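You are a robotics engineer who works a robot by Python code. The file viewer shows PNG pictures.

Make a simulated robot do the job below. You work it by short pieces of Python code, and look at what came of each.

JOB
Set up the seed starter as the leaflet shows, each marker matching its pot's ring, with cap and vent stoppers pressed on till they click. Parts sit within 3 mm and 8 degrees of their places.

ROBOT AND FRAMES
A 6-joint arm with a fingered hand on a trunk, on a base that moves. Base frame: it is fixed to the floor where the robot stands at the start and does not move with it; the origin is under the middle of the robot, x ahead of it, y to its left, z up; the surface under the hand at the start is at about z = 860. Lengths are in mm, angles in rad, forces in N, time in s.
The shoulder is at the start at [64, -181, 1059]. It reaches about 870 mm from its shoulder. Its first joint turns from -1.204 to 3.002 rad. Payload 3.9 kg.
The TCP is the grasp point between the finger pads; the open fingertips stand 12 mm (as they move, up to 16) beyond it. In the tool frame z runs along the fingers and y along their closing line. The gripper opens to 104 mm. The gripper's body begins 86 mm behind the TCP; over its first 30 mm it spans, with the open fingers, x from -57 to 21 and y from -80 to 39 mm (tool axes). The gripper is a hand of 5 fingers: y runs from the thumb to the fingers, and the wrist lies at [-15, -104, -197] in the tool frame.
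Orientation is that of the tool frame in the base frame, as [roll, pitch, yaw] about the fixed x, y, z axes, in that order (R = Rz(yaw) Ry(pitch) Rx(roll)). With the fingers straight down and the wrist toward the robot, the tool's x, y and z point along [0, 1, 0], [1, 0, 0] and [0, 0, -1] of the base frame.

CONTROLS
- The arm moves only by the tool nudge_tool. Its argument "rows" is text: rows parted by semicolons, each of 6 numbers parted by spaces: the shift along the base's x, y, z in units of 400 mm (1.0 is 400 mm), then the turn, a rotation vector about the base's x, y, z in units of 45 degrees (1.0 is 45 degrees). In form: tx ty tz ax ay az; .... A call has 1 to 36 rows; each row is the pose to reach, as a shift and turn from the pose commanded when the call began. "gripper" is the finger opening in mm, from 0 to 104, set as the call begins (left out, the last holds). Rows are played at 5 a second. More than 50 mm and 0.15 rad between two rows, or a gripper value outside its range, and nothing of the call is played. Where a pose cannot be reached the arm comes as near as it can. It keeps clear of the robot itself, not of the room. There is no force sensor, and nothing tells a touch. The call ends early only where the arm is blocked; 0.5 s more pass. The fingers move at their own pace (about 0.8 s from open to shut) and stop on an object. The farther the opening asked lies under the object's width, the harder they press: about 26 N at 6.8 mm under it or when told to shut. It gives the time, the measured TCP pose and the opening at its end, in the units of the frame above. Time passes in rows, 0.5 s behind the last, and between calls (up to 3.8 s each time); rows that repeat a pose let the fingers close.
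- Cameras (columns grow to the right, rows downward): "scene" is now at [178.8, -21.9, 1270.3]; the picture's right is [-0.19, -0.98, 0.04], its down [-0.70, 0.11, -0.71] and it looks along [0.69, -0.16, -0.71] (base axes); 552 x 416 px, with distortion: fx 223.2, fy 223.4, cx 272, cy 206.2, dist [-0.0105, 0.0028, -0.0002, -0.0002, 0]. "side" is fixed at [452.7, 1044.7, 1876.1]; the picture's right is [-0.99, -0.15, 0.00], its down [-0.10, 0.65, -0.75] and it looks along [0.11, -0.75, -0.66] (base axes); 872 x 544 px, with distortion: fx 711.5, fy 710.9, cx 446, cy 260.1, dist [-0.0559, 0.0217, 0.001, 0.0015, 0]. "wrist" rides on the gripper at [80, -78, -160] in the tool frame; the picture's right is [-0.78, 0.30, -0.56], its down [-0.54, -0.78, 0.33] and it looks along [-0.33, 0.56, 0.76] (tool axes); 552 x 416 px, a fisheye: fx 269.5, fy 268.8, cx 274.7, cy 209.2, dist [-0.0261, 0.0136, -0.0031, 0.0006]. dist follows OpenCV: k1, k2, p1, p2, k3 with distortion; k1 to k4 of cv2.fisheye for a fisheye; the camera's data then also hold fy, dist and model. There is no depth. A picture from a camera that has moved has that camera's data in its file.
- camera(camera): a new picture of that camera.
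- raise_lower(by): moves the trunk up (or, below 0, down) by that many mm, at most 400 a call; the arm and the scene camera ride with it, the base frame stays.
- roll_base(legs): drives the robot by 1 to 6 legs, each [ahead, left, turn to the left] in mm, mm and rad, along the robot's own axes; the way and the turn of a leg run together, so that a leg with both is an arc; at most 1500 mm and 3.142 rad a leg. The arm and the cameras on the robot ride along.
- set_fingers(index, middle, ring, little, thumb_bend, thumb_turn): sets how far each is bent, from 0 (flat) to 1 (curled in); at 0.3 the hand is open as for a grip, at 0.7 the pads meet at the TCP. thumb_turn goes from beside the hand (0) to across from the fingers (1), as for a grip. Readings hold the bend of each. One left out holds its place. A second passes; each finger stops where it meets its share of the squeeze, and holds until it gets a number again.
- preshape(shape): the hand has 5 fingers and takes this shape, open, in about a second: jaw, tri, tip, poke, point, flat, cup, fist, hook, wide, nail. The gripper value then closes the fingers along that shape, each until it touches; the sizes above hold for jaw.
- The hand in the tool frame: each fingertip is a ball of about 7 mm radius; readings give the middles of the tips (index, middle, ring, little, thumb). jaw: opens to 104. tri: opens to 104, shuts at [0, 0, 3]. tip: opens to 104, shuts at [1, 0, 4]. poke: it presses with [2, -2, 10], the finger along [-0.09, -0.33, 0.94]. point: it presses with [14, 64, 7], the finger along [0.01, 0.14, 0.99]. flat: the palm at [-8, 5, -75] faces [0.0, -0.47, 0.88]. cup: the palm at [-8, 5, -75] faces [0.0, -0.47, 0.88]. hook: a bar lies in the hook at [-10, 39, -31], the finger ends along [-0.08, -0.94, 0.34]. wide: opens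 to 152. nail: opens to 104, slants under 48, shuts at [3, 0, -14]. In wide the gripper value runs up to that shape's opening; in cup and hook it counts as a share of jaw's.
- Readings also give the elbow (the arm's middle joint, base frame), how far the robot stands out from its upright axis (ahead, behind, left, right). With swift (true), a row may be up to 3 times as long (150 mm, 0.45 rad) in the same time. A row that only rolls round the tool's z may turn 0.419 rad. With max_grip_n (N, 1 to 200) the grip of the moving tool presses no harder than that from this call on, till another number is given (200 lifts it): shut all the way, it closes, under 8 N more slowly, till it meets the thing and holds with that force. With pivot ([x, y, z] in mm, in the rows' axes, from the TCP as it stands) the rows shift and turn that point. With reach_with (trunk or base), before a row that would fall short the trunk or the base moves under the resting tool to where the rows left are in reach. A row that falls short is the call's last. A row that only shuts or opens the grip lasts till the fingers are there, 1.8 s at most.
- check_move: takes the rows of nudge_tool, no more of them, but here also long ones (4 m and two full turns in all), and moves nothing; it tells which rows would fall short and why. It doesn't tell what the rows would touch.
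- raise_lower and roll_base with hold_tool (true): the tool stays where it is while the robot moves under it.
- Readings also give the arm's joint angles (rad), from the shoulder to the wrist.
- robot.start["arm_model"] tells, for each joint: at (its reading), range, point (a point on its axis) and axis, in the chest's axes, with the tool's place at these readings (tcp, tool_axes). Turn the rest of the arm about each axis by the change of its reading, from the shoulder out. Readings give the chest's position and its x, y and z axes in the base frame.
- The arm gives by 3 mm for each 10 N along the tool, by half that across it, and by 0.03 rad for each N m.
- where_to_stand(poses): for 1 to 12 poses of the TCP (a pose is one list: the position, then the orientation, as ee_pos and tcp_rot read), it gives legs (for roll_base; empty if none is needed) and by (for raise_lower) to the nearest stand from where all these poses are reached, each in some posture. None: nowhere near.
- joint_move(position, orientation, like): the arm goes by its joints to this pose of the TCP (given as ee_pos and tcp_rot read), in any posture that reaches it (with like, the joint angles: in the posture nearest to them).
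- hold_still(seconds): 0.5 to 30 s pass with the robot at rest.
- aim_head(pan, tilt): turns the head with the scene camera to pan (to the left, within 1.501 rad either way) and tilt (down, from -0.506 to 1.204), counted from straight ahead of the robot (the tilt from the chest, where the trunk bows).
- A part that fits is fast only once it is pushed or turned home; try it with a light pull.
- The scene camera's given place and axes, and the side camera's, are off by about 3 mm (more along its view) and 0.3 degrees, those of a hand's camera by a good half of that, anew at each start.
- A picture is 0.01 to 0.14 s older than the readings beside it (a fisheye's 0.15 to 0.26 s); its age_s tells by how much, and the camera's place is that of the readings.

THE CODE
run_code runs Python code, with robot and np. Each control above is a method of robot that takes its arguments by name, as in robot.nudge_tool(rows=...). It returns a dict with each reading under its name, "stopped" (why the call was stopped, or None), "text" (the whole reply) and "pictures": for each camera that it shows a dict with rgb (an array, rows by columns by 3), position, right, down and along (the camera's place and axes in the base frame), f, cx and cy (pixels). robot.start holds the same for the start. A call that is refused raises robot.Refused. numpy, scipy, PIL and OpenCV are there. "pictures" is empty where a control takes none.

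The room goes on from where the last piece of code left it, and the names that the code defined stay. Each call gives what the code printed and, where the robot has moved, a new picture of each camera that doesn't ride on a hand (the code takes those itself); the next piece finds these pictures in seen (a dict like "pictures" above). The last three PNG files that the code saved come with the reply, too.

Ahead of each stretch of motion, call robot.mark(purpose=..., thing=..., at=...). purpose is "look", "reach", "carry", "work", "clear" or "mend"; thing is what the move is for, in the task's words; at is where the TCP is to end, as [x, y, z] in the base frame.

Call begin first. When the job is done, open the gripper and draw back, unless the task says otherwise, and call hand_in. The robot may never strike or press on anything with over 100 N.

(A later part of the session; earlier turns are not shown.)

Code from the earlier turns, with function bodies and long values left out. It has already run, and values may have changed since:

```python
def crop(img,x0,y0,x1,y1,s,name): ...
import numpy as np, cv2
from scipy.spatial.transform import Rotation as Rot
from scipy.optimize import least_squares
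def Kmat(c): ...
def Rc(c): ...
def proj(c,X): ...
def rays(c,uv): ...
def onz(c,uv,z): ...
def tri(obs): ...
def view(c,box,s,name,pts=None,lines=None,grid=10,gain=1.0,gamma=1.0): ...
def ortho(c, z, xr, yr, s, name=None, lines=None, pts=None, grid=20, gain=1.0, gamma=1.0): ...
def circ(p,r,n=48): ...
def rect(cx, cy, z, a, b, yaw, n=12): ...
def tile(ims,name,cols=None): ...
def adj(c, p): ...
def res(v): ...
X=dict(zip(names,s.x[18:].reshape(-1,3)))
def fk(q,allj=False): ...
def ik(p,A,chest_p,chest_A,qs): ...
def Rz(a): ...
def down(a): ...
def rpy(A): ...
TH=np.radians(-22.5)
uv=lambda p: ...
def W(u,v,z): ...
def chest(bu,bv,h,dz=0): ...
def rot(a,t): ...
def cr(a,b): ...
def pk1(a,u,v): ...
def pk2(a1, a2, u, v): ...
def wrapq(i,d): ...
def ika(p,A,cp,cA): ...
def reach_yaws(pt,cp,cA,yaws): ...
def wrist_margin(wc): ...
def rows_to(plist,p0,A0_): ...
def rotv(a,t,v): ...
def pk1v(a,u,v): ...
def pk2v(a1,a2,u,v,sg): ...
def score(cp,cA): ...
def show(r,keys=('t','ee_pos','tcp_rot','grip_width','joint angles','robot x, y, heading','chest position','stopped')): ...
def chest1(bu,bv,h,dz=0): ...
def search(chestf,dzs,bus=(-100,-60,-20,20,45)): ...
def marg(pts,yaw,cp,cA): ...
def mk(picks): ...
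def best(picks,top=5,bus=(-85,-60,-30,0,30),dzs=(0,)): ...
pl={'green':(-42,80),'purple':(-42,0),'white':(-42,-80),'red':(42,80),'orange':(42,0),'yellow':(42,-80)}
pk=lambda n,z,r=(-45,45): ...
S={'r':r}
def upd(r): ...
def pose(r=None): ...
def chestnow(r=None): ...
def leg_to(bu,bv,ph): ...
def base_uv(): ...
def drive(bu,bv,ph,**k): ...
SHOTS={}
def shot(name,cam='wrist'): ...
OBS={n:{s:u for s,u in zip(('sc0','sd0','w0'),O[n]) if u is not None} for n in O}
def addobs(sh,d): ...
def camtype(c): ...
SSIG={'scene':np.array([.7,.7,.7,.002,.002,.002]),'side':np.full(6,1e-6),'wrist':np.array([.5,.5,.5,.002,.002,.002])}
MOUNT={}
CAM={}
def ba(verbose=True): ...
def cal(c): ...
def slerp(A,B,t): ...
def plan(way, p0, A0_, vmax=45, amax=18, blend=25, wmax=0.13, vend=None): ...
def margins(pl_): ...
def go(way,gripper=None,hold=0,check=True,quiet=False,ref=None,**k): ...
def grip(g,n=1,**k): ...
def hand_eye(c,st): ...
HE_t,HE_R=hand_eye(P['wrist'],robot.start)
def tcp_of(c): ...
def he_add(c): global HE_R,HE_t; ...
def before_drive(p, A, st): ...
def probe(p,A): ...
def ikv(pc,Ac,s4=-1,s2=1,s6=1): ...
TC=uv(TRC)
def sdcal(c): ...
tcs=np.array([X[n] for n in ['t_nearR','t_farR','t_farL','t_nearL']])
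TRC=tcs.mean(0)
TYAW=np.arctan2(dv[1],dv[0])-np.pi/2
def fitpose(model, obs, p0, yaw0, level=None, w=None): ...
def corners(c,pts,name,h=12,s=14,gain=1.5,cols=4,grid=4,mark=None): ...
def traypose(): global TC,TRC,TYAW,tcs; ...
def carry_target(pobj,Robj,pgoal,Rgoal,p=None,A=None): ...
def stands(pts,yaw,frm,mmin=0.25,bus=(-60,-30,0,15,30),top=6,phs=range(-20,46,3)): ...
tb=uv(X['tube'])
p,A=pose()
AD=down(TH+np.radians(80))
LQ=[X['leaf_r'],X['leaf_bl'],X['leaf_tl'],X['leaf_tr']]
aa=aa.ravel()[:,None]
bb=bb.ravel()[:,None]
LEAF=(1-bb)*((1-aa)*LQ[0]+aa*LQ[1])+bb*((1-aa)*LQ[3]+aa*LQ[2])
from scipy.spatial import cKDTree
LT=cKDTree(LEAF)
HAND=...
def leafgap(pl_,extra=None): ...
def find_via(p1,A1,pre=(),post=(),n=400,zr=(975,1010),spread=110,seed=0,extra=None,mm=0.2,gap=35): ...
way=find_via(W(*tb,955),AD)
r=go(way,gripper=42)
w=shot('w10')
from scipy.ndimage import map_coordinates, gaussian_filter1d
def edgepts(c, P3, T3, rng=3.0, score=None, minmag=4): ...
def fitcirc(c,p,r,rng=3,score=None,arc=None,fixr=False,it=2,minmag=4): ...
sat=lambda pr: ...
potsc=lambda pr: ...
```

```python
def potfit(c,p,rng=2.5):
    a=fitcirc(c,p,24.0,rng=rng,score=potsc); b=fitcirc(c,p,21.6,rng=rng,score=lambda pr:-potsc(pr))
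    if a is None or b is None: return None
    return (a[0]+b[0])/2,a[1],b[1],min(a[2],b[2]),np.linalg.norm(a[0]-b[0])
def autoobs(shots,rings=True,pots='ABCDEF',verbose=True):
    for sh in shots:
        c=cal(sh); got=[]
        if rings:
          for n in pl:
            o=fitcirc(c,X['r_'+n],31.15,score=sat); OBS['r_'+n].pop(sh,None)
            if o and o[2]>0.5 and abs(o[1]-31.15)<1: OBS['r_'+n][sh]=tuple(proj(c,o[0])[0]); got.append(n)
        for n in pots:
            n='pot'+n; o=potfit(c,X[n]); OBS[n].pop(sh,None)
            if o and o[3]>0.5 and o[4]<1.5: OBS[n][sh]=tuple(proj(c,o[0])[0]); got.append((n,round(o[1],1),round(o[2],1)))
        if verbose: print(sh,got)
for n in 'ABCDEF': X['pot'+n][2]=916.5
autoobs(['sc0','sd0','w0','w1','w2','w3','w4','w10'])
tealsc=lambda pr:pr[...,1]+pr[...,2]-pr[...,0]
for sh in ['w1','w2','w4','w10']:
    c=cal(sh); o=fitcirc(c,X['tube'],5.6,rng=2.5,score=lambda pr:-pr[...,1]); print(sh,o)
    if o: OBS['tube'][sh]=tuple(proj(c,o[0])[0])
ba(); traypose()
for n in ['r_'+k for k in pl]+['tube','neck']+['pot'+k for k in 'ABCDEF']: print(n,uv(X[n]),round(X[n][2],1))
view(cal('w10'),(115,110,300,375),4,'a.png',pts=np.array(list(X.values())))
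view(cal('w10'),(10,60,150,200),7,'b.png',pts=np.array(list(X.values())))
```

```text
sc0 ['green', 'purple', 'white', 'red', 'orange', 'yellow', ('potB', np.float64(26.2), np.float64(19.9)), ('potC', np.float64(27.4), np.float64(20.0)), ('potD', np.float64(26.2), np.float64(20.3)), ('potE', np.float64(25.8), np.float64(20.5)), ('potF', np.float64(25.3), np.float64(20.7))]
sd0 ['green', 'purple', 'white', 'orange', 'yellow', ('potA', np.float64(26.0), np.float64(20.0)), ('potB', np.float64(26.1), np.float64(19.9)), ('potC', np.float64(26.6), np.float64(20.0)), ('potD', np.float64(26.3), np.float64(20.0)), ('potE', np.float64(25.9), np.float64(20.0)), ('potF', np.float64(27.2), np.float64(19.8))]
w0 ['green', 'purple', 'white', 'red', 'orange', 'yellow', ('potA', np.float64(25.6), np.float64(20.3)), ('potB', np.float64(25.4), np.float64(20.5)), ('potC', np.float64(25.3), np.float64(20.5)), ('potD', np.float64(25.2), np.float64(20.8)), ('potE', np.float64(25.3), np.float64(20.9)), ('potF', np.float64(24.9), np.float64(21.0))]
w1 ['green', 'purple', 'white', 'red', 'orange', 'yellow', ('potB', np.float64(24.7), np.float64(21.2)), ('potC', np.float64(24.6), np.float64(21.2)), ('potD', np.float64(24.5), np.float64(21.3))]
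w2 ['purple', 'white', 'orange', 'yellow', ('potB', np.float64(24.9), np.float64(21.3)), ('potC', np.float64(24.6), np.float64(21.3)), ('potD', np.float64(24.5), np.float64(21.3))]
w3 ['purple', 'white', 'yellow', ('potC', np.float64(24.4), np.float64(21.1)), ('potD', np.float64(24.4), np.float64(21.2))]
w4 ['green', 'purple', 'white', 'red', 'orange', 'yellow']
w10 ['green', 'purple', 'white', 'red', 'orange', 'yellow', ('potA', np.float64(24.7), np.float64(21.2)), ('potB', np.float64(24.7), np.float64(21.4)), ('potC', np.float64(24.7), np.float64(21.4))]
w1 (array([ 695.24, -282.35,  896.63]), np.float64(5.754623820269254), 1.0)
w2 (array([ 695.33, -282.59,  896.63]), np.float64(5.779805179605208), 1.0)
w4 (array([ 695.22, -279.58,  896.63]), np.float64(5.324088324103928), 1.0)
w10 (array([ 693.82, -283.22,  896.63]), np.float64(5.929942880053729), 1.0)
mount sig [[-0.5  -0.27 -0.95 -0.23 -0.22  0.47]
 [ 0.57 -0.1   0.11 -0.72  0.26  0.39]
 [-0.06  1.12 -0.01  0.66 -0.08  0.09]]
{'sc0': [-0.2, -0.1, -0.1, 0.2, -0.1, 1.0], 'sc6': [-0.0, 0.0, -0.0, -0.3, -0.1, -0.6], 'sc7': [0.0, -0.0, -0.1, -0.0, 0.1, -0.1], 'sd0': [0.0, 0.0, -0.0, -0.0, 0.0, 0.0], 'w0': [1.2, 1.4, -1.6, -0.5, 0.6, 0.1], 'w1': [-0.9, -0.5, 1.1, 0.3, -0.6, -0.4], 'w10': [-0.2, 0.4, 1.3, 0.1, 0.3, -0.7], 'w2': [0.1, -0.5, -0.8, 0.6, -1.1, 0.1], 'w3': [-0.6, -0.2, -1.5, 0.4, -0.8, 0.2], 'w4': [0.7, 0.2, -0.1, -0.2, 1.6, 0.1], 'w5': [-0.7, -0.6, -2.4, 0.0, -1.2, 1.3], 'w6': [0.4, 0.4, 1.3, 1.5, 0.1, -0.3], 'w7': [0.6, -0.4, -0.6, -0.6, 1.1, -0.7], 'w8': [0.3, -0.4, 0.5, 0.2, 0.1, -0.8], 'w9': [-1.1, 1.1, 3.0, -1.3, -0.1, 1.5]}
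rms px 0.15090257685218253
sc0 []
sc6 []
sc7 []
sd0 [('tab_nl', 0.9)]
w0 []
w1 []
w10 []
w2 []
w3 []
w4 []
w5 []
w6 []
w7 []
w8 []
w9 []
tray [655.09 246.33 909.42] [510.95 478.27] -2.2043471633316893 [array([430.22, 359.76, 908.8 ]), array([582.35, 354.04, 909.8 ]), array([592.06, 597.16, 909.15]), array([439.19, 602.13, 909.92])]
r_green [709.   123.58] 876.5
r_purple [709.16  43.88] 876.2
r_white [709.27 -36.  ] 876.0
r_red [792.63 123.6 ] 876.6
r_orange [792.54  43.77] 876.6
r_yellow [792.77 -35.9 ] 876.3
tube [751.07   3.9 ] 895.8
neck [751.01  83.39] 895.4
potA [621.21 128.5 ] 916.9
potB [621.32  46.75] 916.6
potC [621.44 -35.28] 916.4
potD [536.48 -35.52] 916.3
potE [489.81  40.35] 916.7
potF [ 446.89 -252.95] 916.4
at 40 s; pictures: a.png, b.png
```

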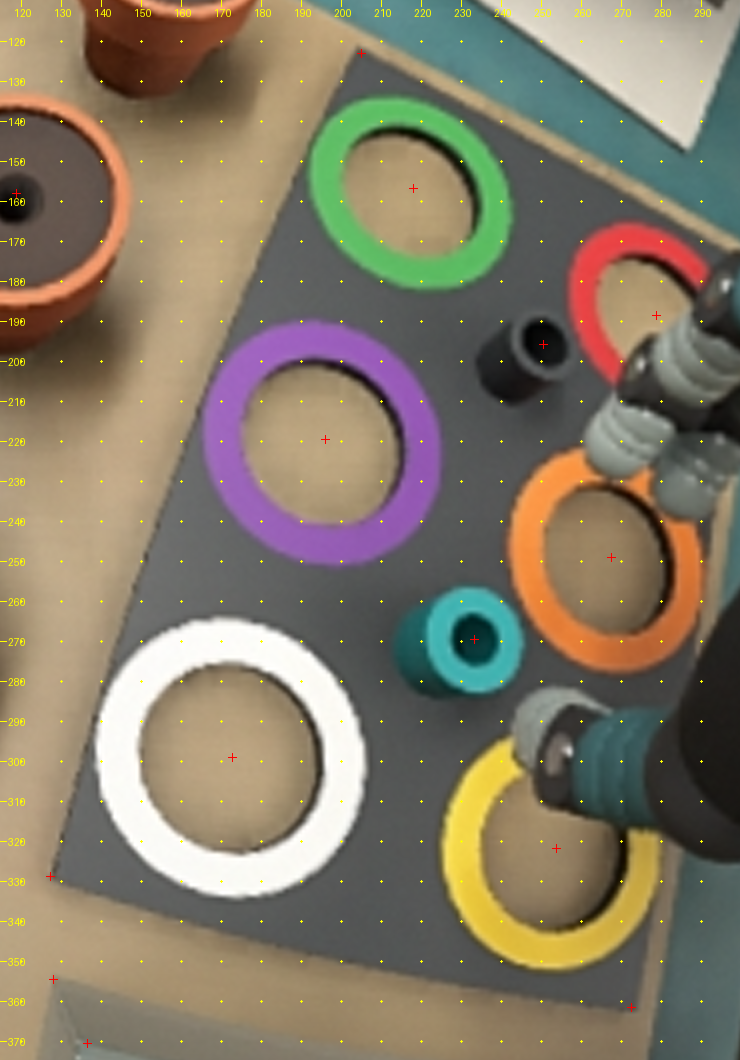

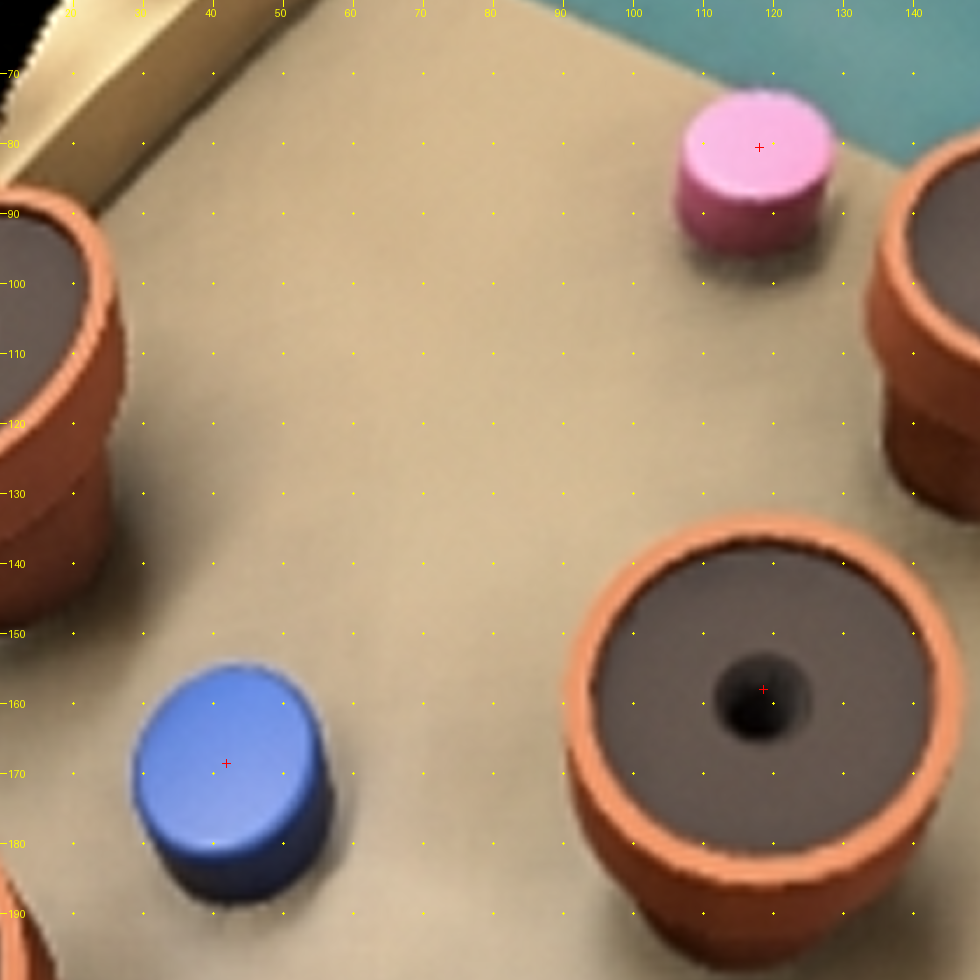

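```python
SSIG['wrist']=np.array([.7,.7,.8,.002,.002,.002]); ba(False)
def cam_in_tool(like):
    d=dict(like); d['position']=HE_t.copy(); d['right'],d['down'],d['along']=HE_R; return adj(d,MOUNT['wrist'])
def tool_of(cc):
    k=cam_in_tool(cc); A=Rc(cc).T@Rc(k); return cc['position']-A@k['position'],A
print(HE_t,MOUNT['wrist'])
pv,Av=tool_of(CAM['w10']); print(pv,pose()[0],tcp_of(SHOTS['w10'])[0])
def best_pose(c):
    # blend of the vision-fixed tool pose and the reading
    pv,Av=tool_of(c); p,A=pose(); return pv*.75+p*.25, slerp(Av,A,.35)
robot.mark(purpose='reach',thing='ring deck',at=[float(X['tube'][0]),float(X['tube'][1]),889])
tgt=np.r_[X['tube'][:2],889]
r=go([(tgt+[0,0,20],AD),(tgt,AD)],ref=best_pose(CAM['w10']),amax=12,blend=5,vend=6)
w=shot('w11'); he_add(w); autoobs(['w11'],pots='ABC'); ba(False)
pv,Av=tool_of(CAM['w11']); print('tube in tool',Av.T@(X['tube']-pv), r['fingertips'])
view(cal('w11'),(0,0,552,416),2.2,'a.png',grid=50)
```

```text
[  80.21  -77.51 -159.46] [-0.07  1.14  0.07  0.   -0.    0.  ]
[ 696.55 -283.86  954.49] [ 695.2 -283.6  955.3] [ 695.96 -283.84  955.14]
t 41.7 rows 6 tcp [ 696.6 -285.1  889.3] err [ 1.12 -1.35  0.3 ] rot err mrad [ 2.66  3.05 -4.36] grip 42.6 stopped None
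w11 ['green', 'purple', 'white', 'yellow', ('potA', np.float64(24.4), np.float64(20.9)), ('potB', np.float64(24.3), np.float64(21.1)), ('potC', np.float64(24.3), np.float64(21.2))]
tube in tool [ 0.98 -0.68 -5.48] [[7.7, 27.6, 4.6], [-7.6, 28.8, 3.7], [-24.5, -6.9, -56.1], [-36.5, -8.1, -61.9], [-0.5, -30.0, 2.6]]
at 42 s; pictures: scene, side, a.png
```

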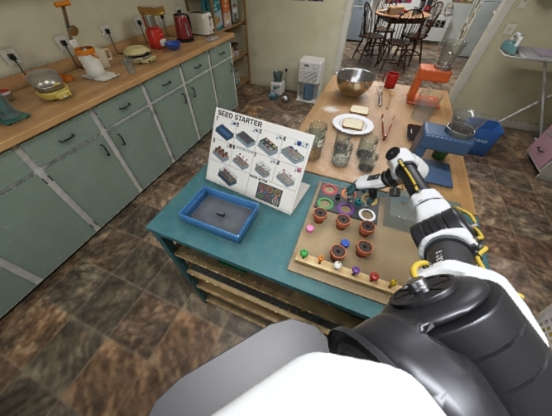

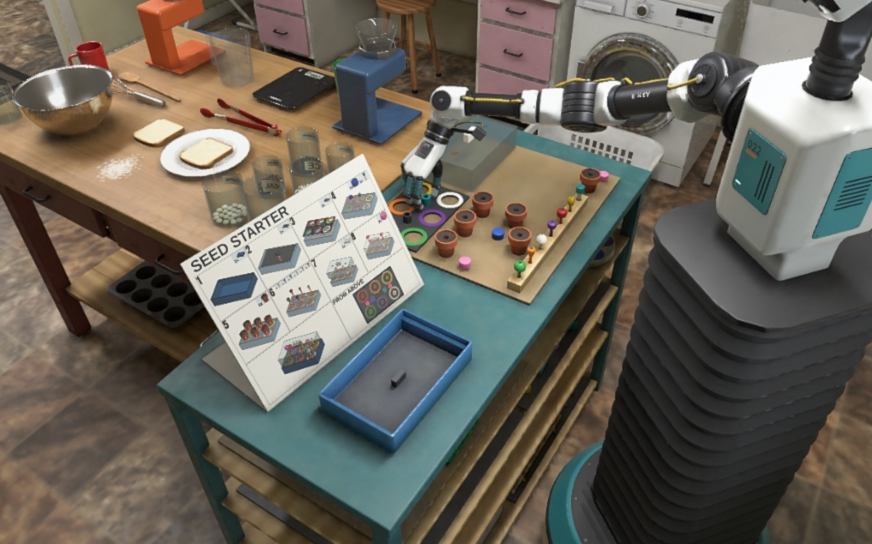

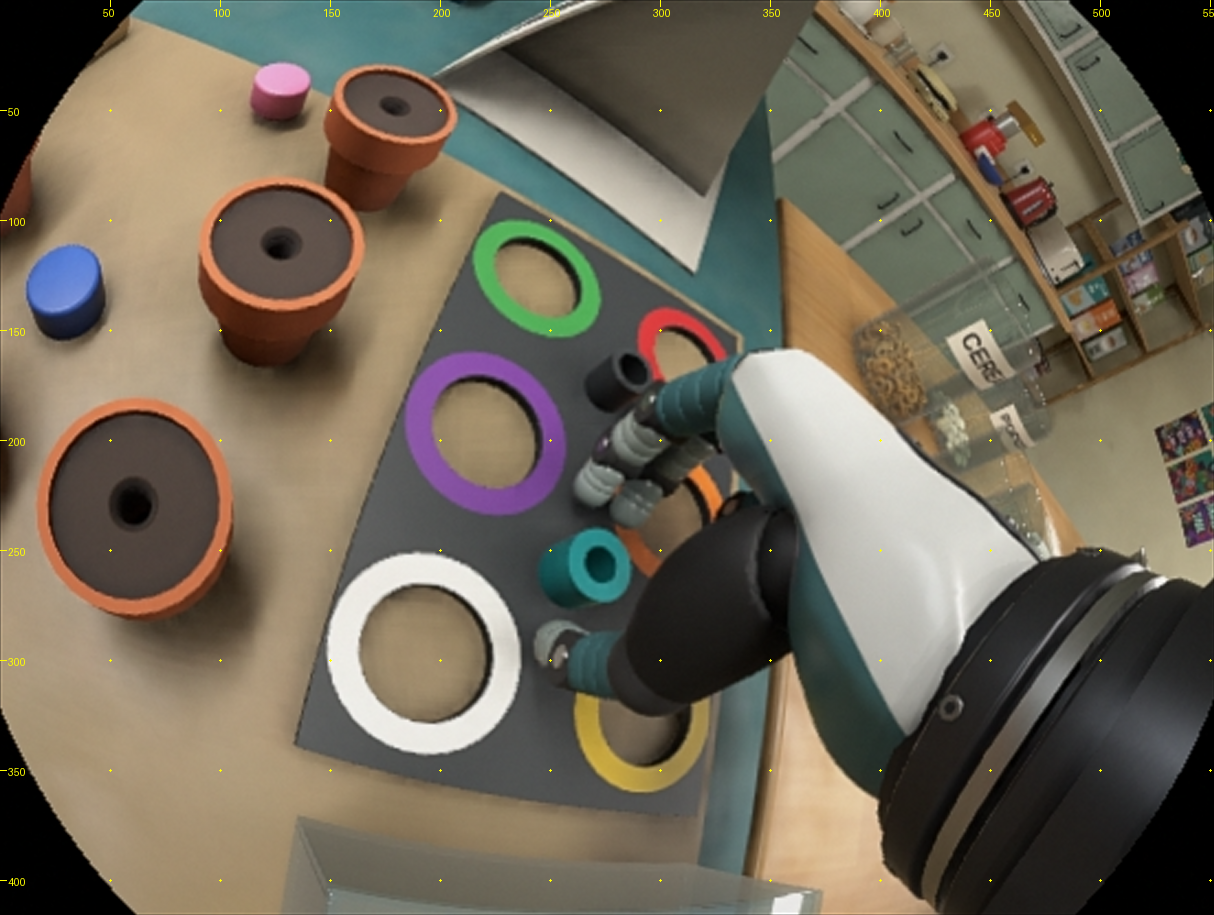

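```python
def seg(a,b,n,d): 
    P_=np.linspace(a,b,n); return P_,np.tile(np.array(d,float),(n,1))
def ringc(c0,r,n=48,arc=(0,360)):
    t=np.radians(np.linspace(arc[0],arc[1],n,endpoint=False)); D=np.c_[np.cos(t),np.sin(t),0*t]; return np.array(c0,float)+r*D,D
def fitrigid(curves,cams,p,R,rngs=(5,3,1.5,1.5),level=None,verbose=True,fixz=False):
    # curves: list of (points, outward dirs, score); cams: list of cameras
    p=np.array(p,float)
    for rng in rngs:
        data=[]
        for c in cams:
            for Pm,Dm,sc_ in curves:
                e,ok,nn=edgepts(c,Pm@R.T+p,Dm@R.T,rng,sc_)
                if ok.any(): data.append((c,Pm[ok],e[ok],nn[ok]))
        def f(v):
            R2=Rot.from_rotvec(v[3:]/100).as_matrix()@R
            o=[((proj(c,Pm@R2.T+p+v[:3])-e)*nn).sum(1) for c,Pm,e,nn in data]
            if level: o.append(R2[:2,2]*level)
            if fixz: o.append(v[2:3]*30)
            return np.concatenate(o)
        s=least_squares(f,np.zeros(6),loss='cauchy',f_scale=max(0.3,rng/4)); p=p+s.x[:3]; R=Rot.from_rotvec(s.x[3:]/100).as_matrix()@R
    if verbose:
        z=R[:,2]; print('uv',uv(p),'z',round(p[2],1),'lean to (u,v) deg',np.degrees(uv(z)),'yaw',round(np.degrees(np.arctan2(R[1,0],R[0,0])-TH),2),'inliers',int((abs(s.fun)<0.5).sum()),'of',len(s.fun))
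    return p,R
dk=np.array([X['r_'+n] for n in pl]); DKC=dk.mean(0)
RG={n:np.array([np.sign(a)*41.8,np.sign(b)*79.8,0]) for n,(a,b) in pl.items()}
DECK=[ringc(RG[n],31.15)+(sat,) for n in pl]
pd,Rd=fitrigid(DECK,[cal('w10'),cal('w11'),cal('w1')],DKC,Rz(TH))
c=cal('w11')
for nm,(a,b,d) in {'near':([-73,-110,-.5],[-73,110,-.5],[-1,0,0]),'right':([-70,-118,-.5],[70,-118,-.5],[0,-1,0]),'left':([-70,118,-.5],[70,118,-.5],[0,1,0]),'far':([73,-110,-.5],[73,110,-.5],[1,0,0])}.items():
  for sh in ('w10','w11','w1'):
    c=cal(sh); Pm,Dm=seg(a,b,30,d); e,ok,nn=edgepts(c,Pm@Rd.T+pd,Dm@Rd.T,3,lambda pr:-pr[...,0])
    if ok.sum()>5: print(nm,sh,np.median(((onz(c,e[ok],pd[2]-.5)-pd)@Rd)@np.array(d)).round(2))
robot.mark(purpose='carry',thing='ring deck',at=[float(v) for v in W(TC[0],TC[1]-40,915)])
grip(0,max_grip_n=14)
p,A=pose()
r=go([(p+[0,0,72],A)],amax=7,vmax=25,hold=1); print(r['fingertips'])
w=shot('w12'); he_add(w); s2=shot('sd12','side')
pd2,Rd2=fitrigid(DECK,[cal(w)],pd+[0,0,72],Rd,rngs=(9,6,3,1.5,1.5))
view(cal(w),(0,0,552,416),2.2,'a.png',grid=50,lines=[a@Rd2.T+pd2 for a,b,_ in DECK])
view(sdcal(s2),(360,110,500,250),7,'b.png',lines=[a@Rd2.T+pd2 for a,b,_ in DECK])
```

```text
uv [750.97  44.07] z 875.8 lean to (u,v) deg [-0.02 -0.11] yaw 0.06 inliers 700 of 759
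near w10 74.29
near w11 74.31
near w1 77.01
right w10 118.93
right w11 118.82
right w1 120.12
left w10 118.58
left w11 118.67
left w1 118.8
far w10 73.76
far w11 73.34
far w1 73.18
t 43.3 grip 17.9 tcp [696.8, -285.0, 889.6] tips [[9.7, 13.0, 4.7], [-8.0, 15.1, 2.5], [-24.5, -6.9, -56.1], [-36.5, -8.1, -61.9], [-0.2, -20.5, 3.5]] None
t 45.2 rows 8 tcp [ 695.2 -284.7  962. ] err [-1.6  0.3  0.4] rot err mrad [-4.3 -0.8 -2. ] grip 15.1 stopped None
[[9.1, 11.6, 4.1], [-9.0, 13.0, 4.1], [-25.2, -3.6, -66.5], [-37.1, -5.2, -71.3], [0.6, -16.6, 3.1]]
uv [752.31  41.87] z 942.6 lean to (u,v) deg [-2.62  6.35] yaw -0.17 inliers 194 of 216
at 45 s; pictures: scene, side, a.png, b.png
```

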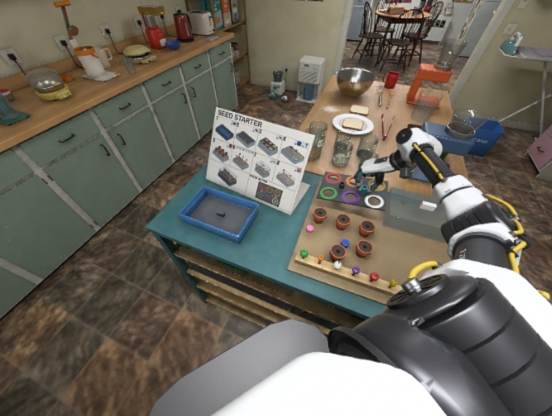

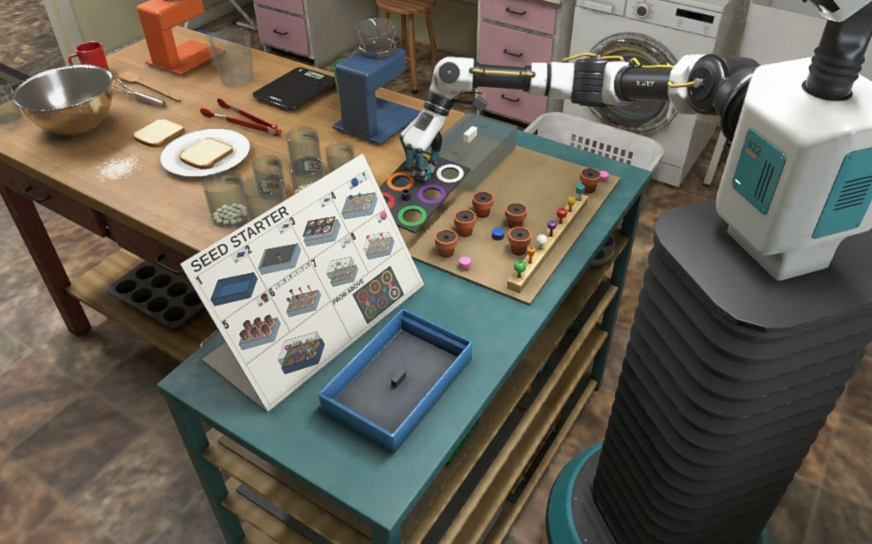

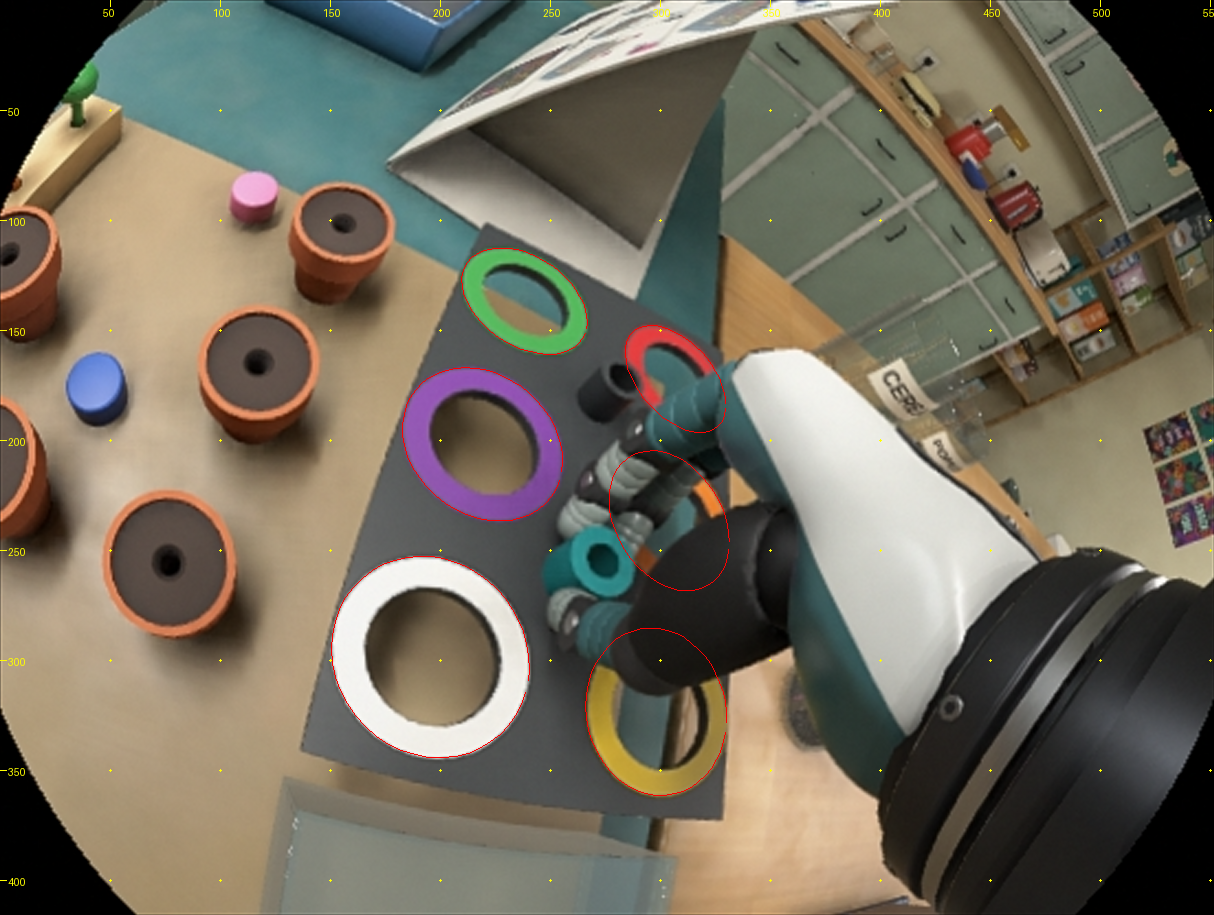

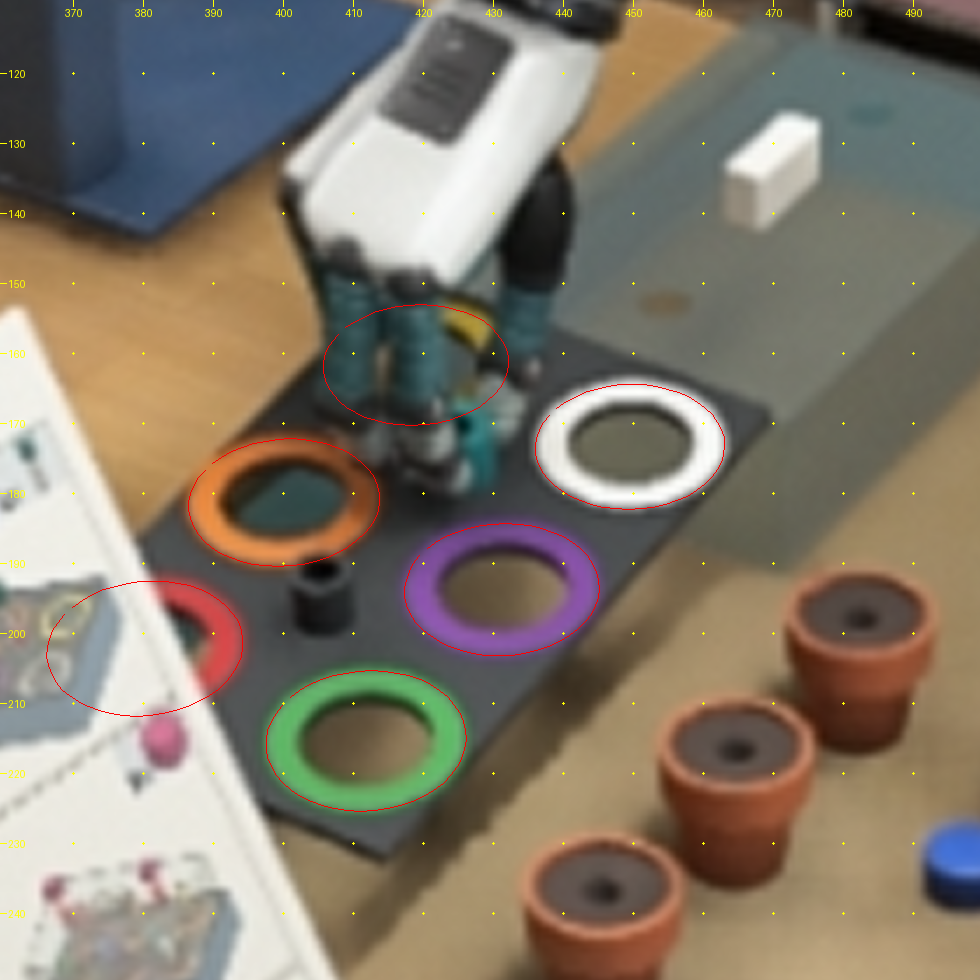

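```python
p,A=pose(); cp,cA=chestnow()
for z in (965,1000,1060,1180):
  for yw in (80,60,100):
    print('z',z,'yaw',yw,' v from 220 to -60 step 20')
    for u_ in range(780,539,-40):
        q,m=marg([W(u_,v_,z) for v_ in range(220,-61,-20)],yw,cp,cA)
        print(u_,''.join('#' if k>.2 else 'o' if k>.08 else '.' for k in m))
    if z>1000: break
print([ (uv(x),x[2]) for x in LQ])
```

```text
z 965 yaw 80  v from 220 to -60 step 20
780 .oo#########oo.
740 ###############
700 ###########....
660 ########.......
620 ######.........
580 ####o..........
540 ###o...........
z 965 yaw 60  v from 220 to -60 step 20
780 ###############
740 ############...
700 ########o......
660 ######o........
620 #####..........
580 ####...........
540 ###o...........
z 965 yaw 100  v from 220 to -60 step 20
780 ...............
740 .o############o
700 ###############
660 ###########....
620 ########.......
580 ######.........
540 ####o..........
z 1000 yaw 80  v from 220 to -60 step 20
780 o#############o
740 ###############
700 #########o.....
660 ######o........
620 #####..........
580 ###o...........
540 ##o............
z 1000 yaw 60  v from 220 to -60 step 20
780 ###############
740 ##########.....
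700 #######o.......
660 #####o.........
620 ####...........
580 ###............
540 ##o............
z 1000 yaw 100  v from 220 to -60 step 20
780 ...............
740 ###############
700 ##############o
660 #########o.....
620 ######o........
580 #####..........
540 ###o...........
z 1060 yaw 80  v from 220 to -60 step 20
780 ###############
740 ###########o...
700 ########.......
660 #####o.........
620 ####...........
580 ##o............
540 #o.............
z 1180 yaw 80  v from 220 to -60 step 20
780 #oooooooooooooo
740 oooo#######o...
700 o######o.......
660 #####o.........
620 ###o...........
580 ##o............
540 #o.............
[(array([612.14, 234.81]), np.float64(865.7893212734338)), (array([671.81, 648.02]), np.float64(865.4432714517748)), (array([821.06, 625.93]), np.float64(1124.1164274606326)), (array([757.68, 212.26]), np.float64(1125.0709279130788))]
at 45 s; pictures: none, as the robot has not moved
```

```python
pv,Av=best_pose(cal('w12')) ; p,A=pose()
dk_t=A.T@(pd2-tool_of(cal('w12'))[0]); dk_R=tool_of(cal('w12'))[1].T@Rd2
DX=np.c_[rect(0,0,-2,147,237,0,8)@dk_R.T+dk_t,np.zeros(33)]
r=go([(p+[0,0,22],A),(W(728,12,988),A)],amax=9,vmax=25,blend=10)
drive(-62,25,50)
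p,A=pose(); print(uv(p),p[2],S['r']['fingertips'],S['r']['grip_width'])
STD=(-45,325,50)
pc,Ac=before_drive(W(TC[0]-15,TC[1]-40,985),Rz(TYAW-TH)@A,STD); print(uv(pc))
way=find_via(pc,Ac,extra=DX,zr=(982,992),spread=60,gap=40,n=250)
```

```text
t 46.6 rows 5 tcp [ 678.1 -265.8  987.8] err [ 0.92  1.71 -0.2 ] rot err mrad [ 0.59 -2.77  0.  ] grip 15.1 stopped None
leg [-94.51  25.9    0.  ] -> base [-59.2   22.45  49.83] None
[646.14 -43.01] 987.8 [[8.0, 12.5, 3.6], [-9.0, 13.0, 4.1], [-25.2, -3.6, -66.5], [-37.1, -5.2, -71.3], [0.6, -16.6, 3.1]] 15.1
[482.09 134.12]
via [549.91  67.1 ] 982 yaw 78 min margin 0.2 leaf gap 29
at 48 s; pictures: scene, side
```

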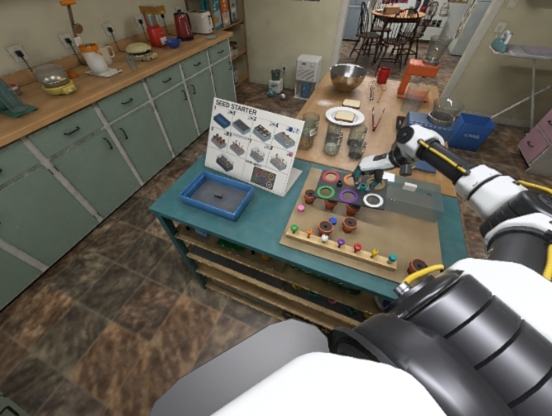

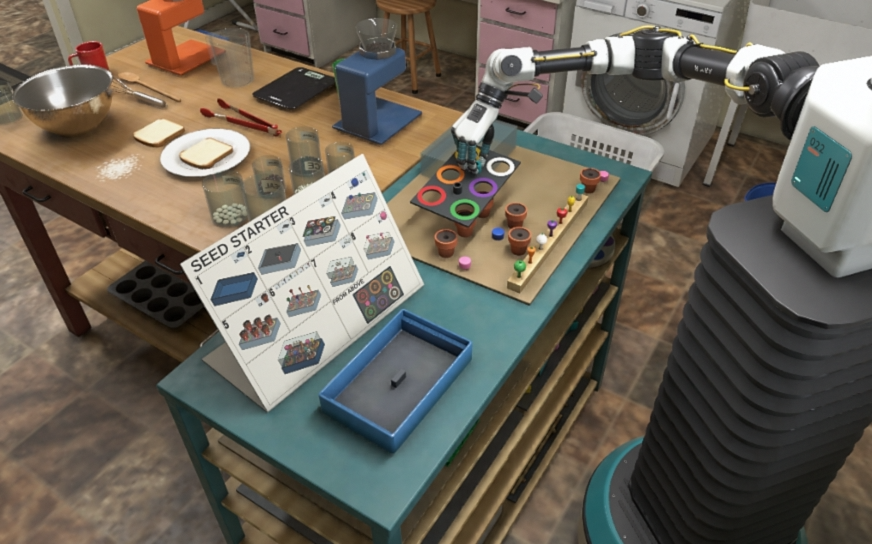

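```python
def deck_now(name,rngs=(7,4,2,1.5,1.5),cams=()):
    global dk_t,dk_R
    w=shot(name); he_add(w); c=cal(w); pv,Av=tool_of(c)
    pd,Rd=fitrigid(DECK,[c],pv+Av@dk_t,Av@dk_R,rngs=rngs); dk_t=Av.T@(pd-pv); dk_R=Av.T@Rd; return pd,Rd
pd,Rd=deck_now('w13')
assert abs(np.degrees(uv(Rd[:,2]))[1])<9
r=go(way,vmax=32,amax=10)
drive(*STD); print(S['r']['fingertips'],S['r']['grip_width'])
pd,Rd=deck_now('w14'); s2=shot('sd14','side')
TL=[np.linspace(tcs[i],tcs[(i+1)%4],20) for i in range(4)]
view(cal('w14'),(0,0,552,416),2.2,'a.png',grid=50,lines=[a@Rd.T+pd for a,b,_ in DECK]+TL)
```

```text
uv [647.63  -4.96] z 969.9 lean to (u,v) deg [-3.25  6.83] yaw -0.26 inliers 193 of 217
t 51.4 rows 11 tcp [497.1 -62.3 984.9] err [ 0.38 -1.73 -0.1 ] rot err mrad [-3.91  5.19  7.44] grip 15.4 stopped None
leg [240.31 184.     0.  ] -> base [-49.65 331.54  50.35] None
[[7.6, 11.2, 3.6], [-9.2, 12.5, 3.2], [-25.2, -3.6, -66.5], [-37.1, -5.2, -71.3], [-0.6, -17.6, 2.5]] 14.8
uv [493.68 477.24] z 967.5 lean to (u,v) deg [-3.89  5.36] yaw -1.21 inliers 198 of 218
at 54 s; pictures: scene, side, a.png
```

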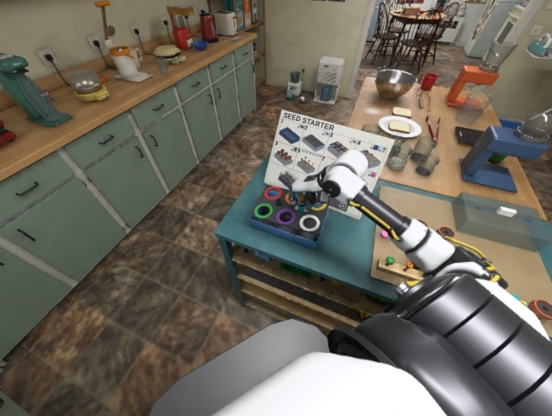

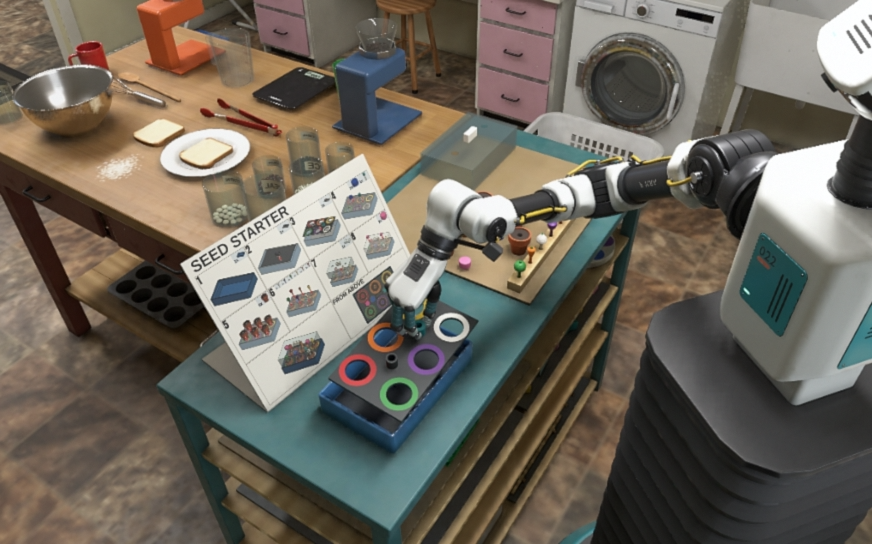

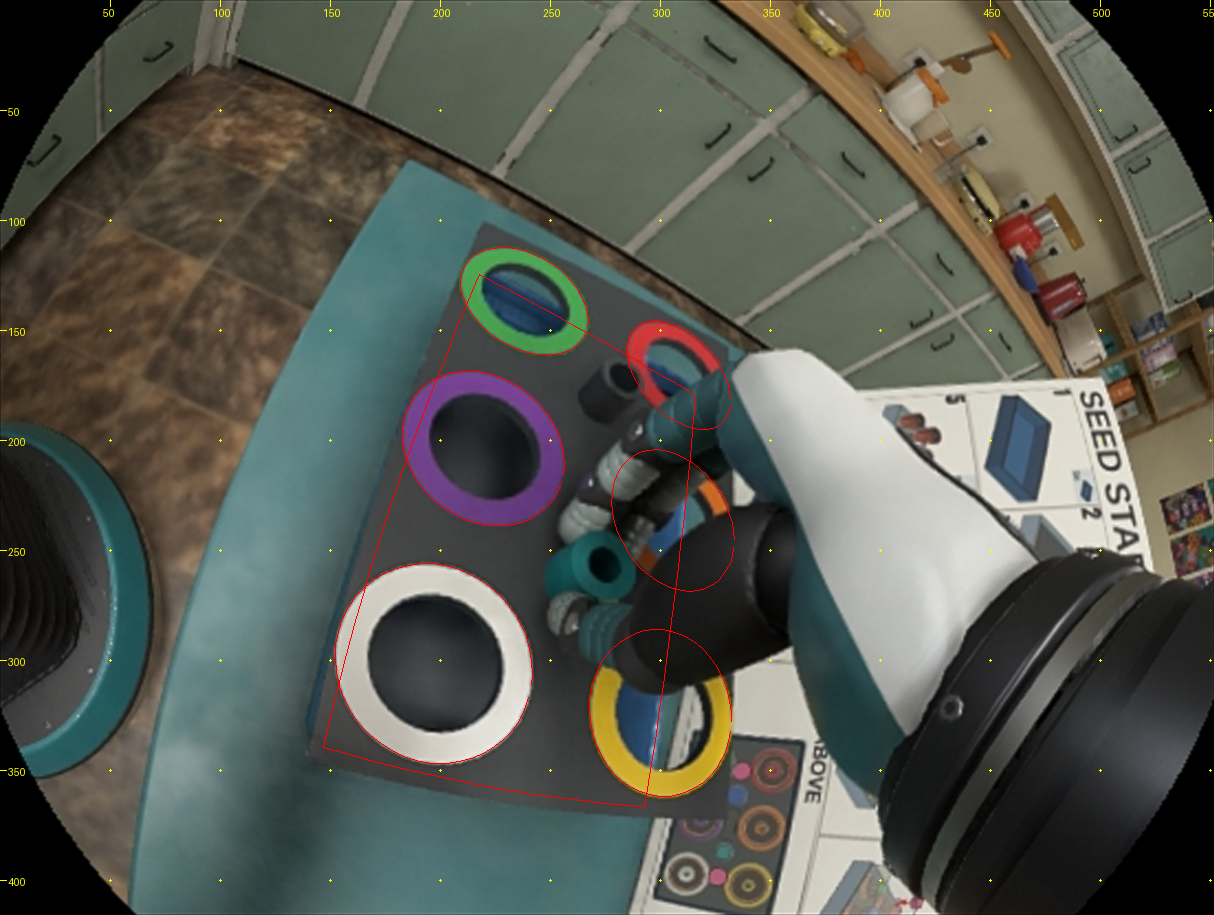

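```python
pt,At=carry_target(pd,Rd,np.r_[TRC[:2],921],Rz(TYAW),*tool_of(cal('w14')))
r=go([(pt+[0,0,14],At),(pt,At)],ref=best_pose(cal('w14')),amax=9,vmax=20,blend=6,vend=5,hold=1); print(r['fingertips'])
pd,Rd=deck_now('w15'); s2=shot('sd15','side'); s3=shot('sc15','scene')
print('tray',TC,np.degrees(TYAW-TH))
fitrigid(DECK,[sdcal(s2)],pd,Rd,rngs=(2,1.5,1.5),level=300)
OUT=rect(0,0,-0.5,147,237,0)
view(cal('w15'),(100,60,400,416),3.2,'a.png',grid=20,lines=[OUT@Rd.T+pd]+TL,gain=1.3)
view(sdcal(s2),(310,300,480,460),6,'b.png',lines=[OUT@Rd.T+pd]+TL,gain=1.3)
view(cal(s3),(240,180,340,260),10,'c.png',lines=[OUT@Rd.T+pd]+TL,gain=1.3)
```

```text
t 55.5 rows 7 tcp [638.4 211.3 934.4] err [ 0.5   0.42 -1.  ] rot err mrad [-0.4  -2.12 -3.94] grip 14.8 stopped None
[[7.6, 11.2, 3.6], [-9.2, 12.5, 3.2], [-25.2, -3.6, -66.5], [-37.1, -5.2, -71.3], [-0.6, -17.6, 2.5]]
uv [511.45 476.55] z 920.7 lean to (u,v) deg [-0.37  0.16] yaw -2.56 inliers 196 of 218
tray [510.95 478.27] -2.2043471633316893
uv [511.79 476.92] z 923.0 lean to (u,v) deg [-0.62  0.26] yaw -2.64 inliers 240 of 253
at 56 s; pictures: scene, side, a.png, b.png, c.png
```

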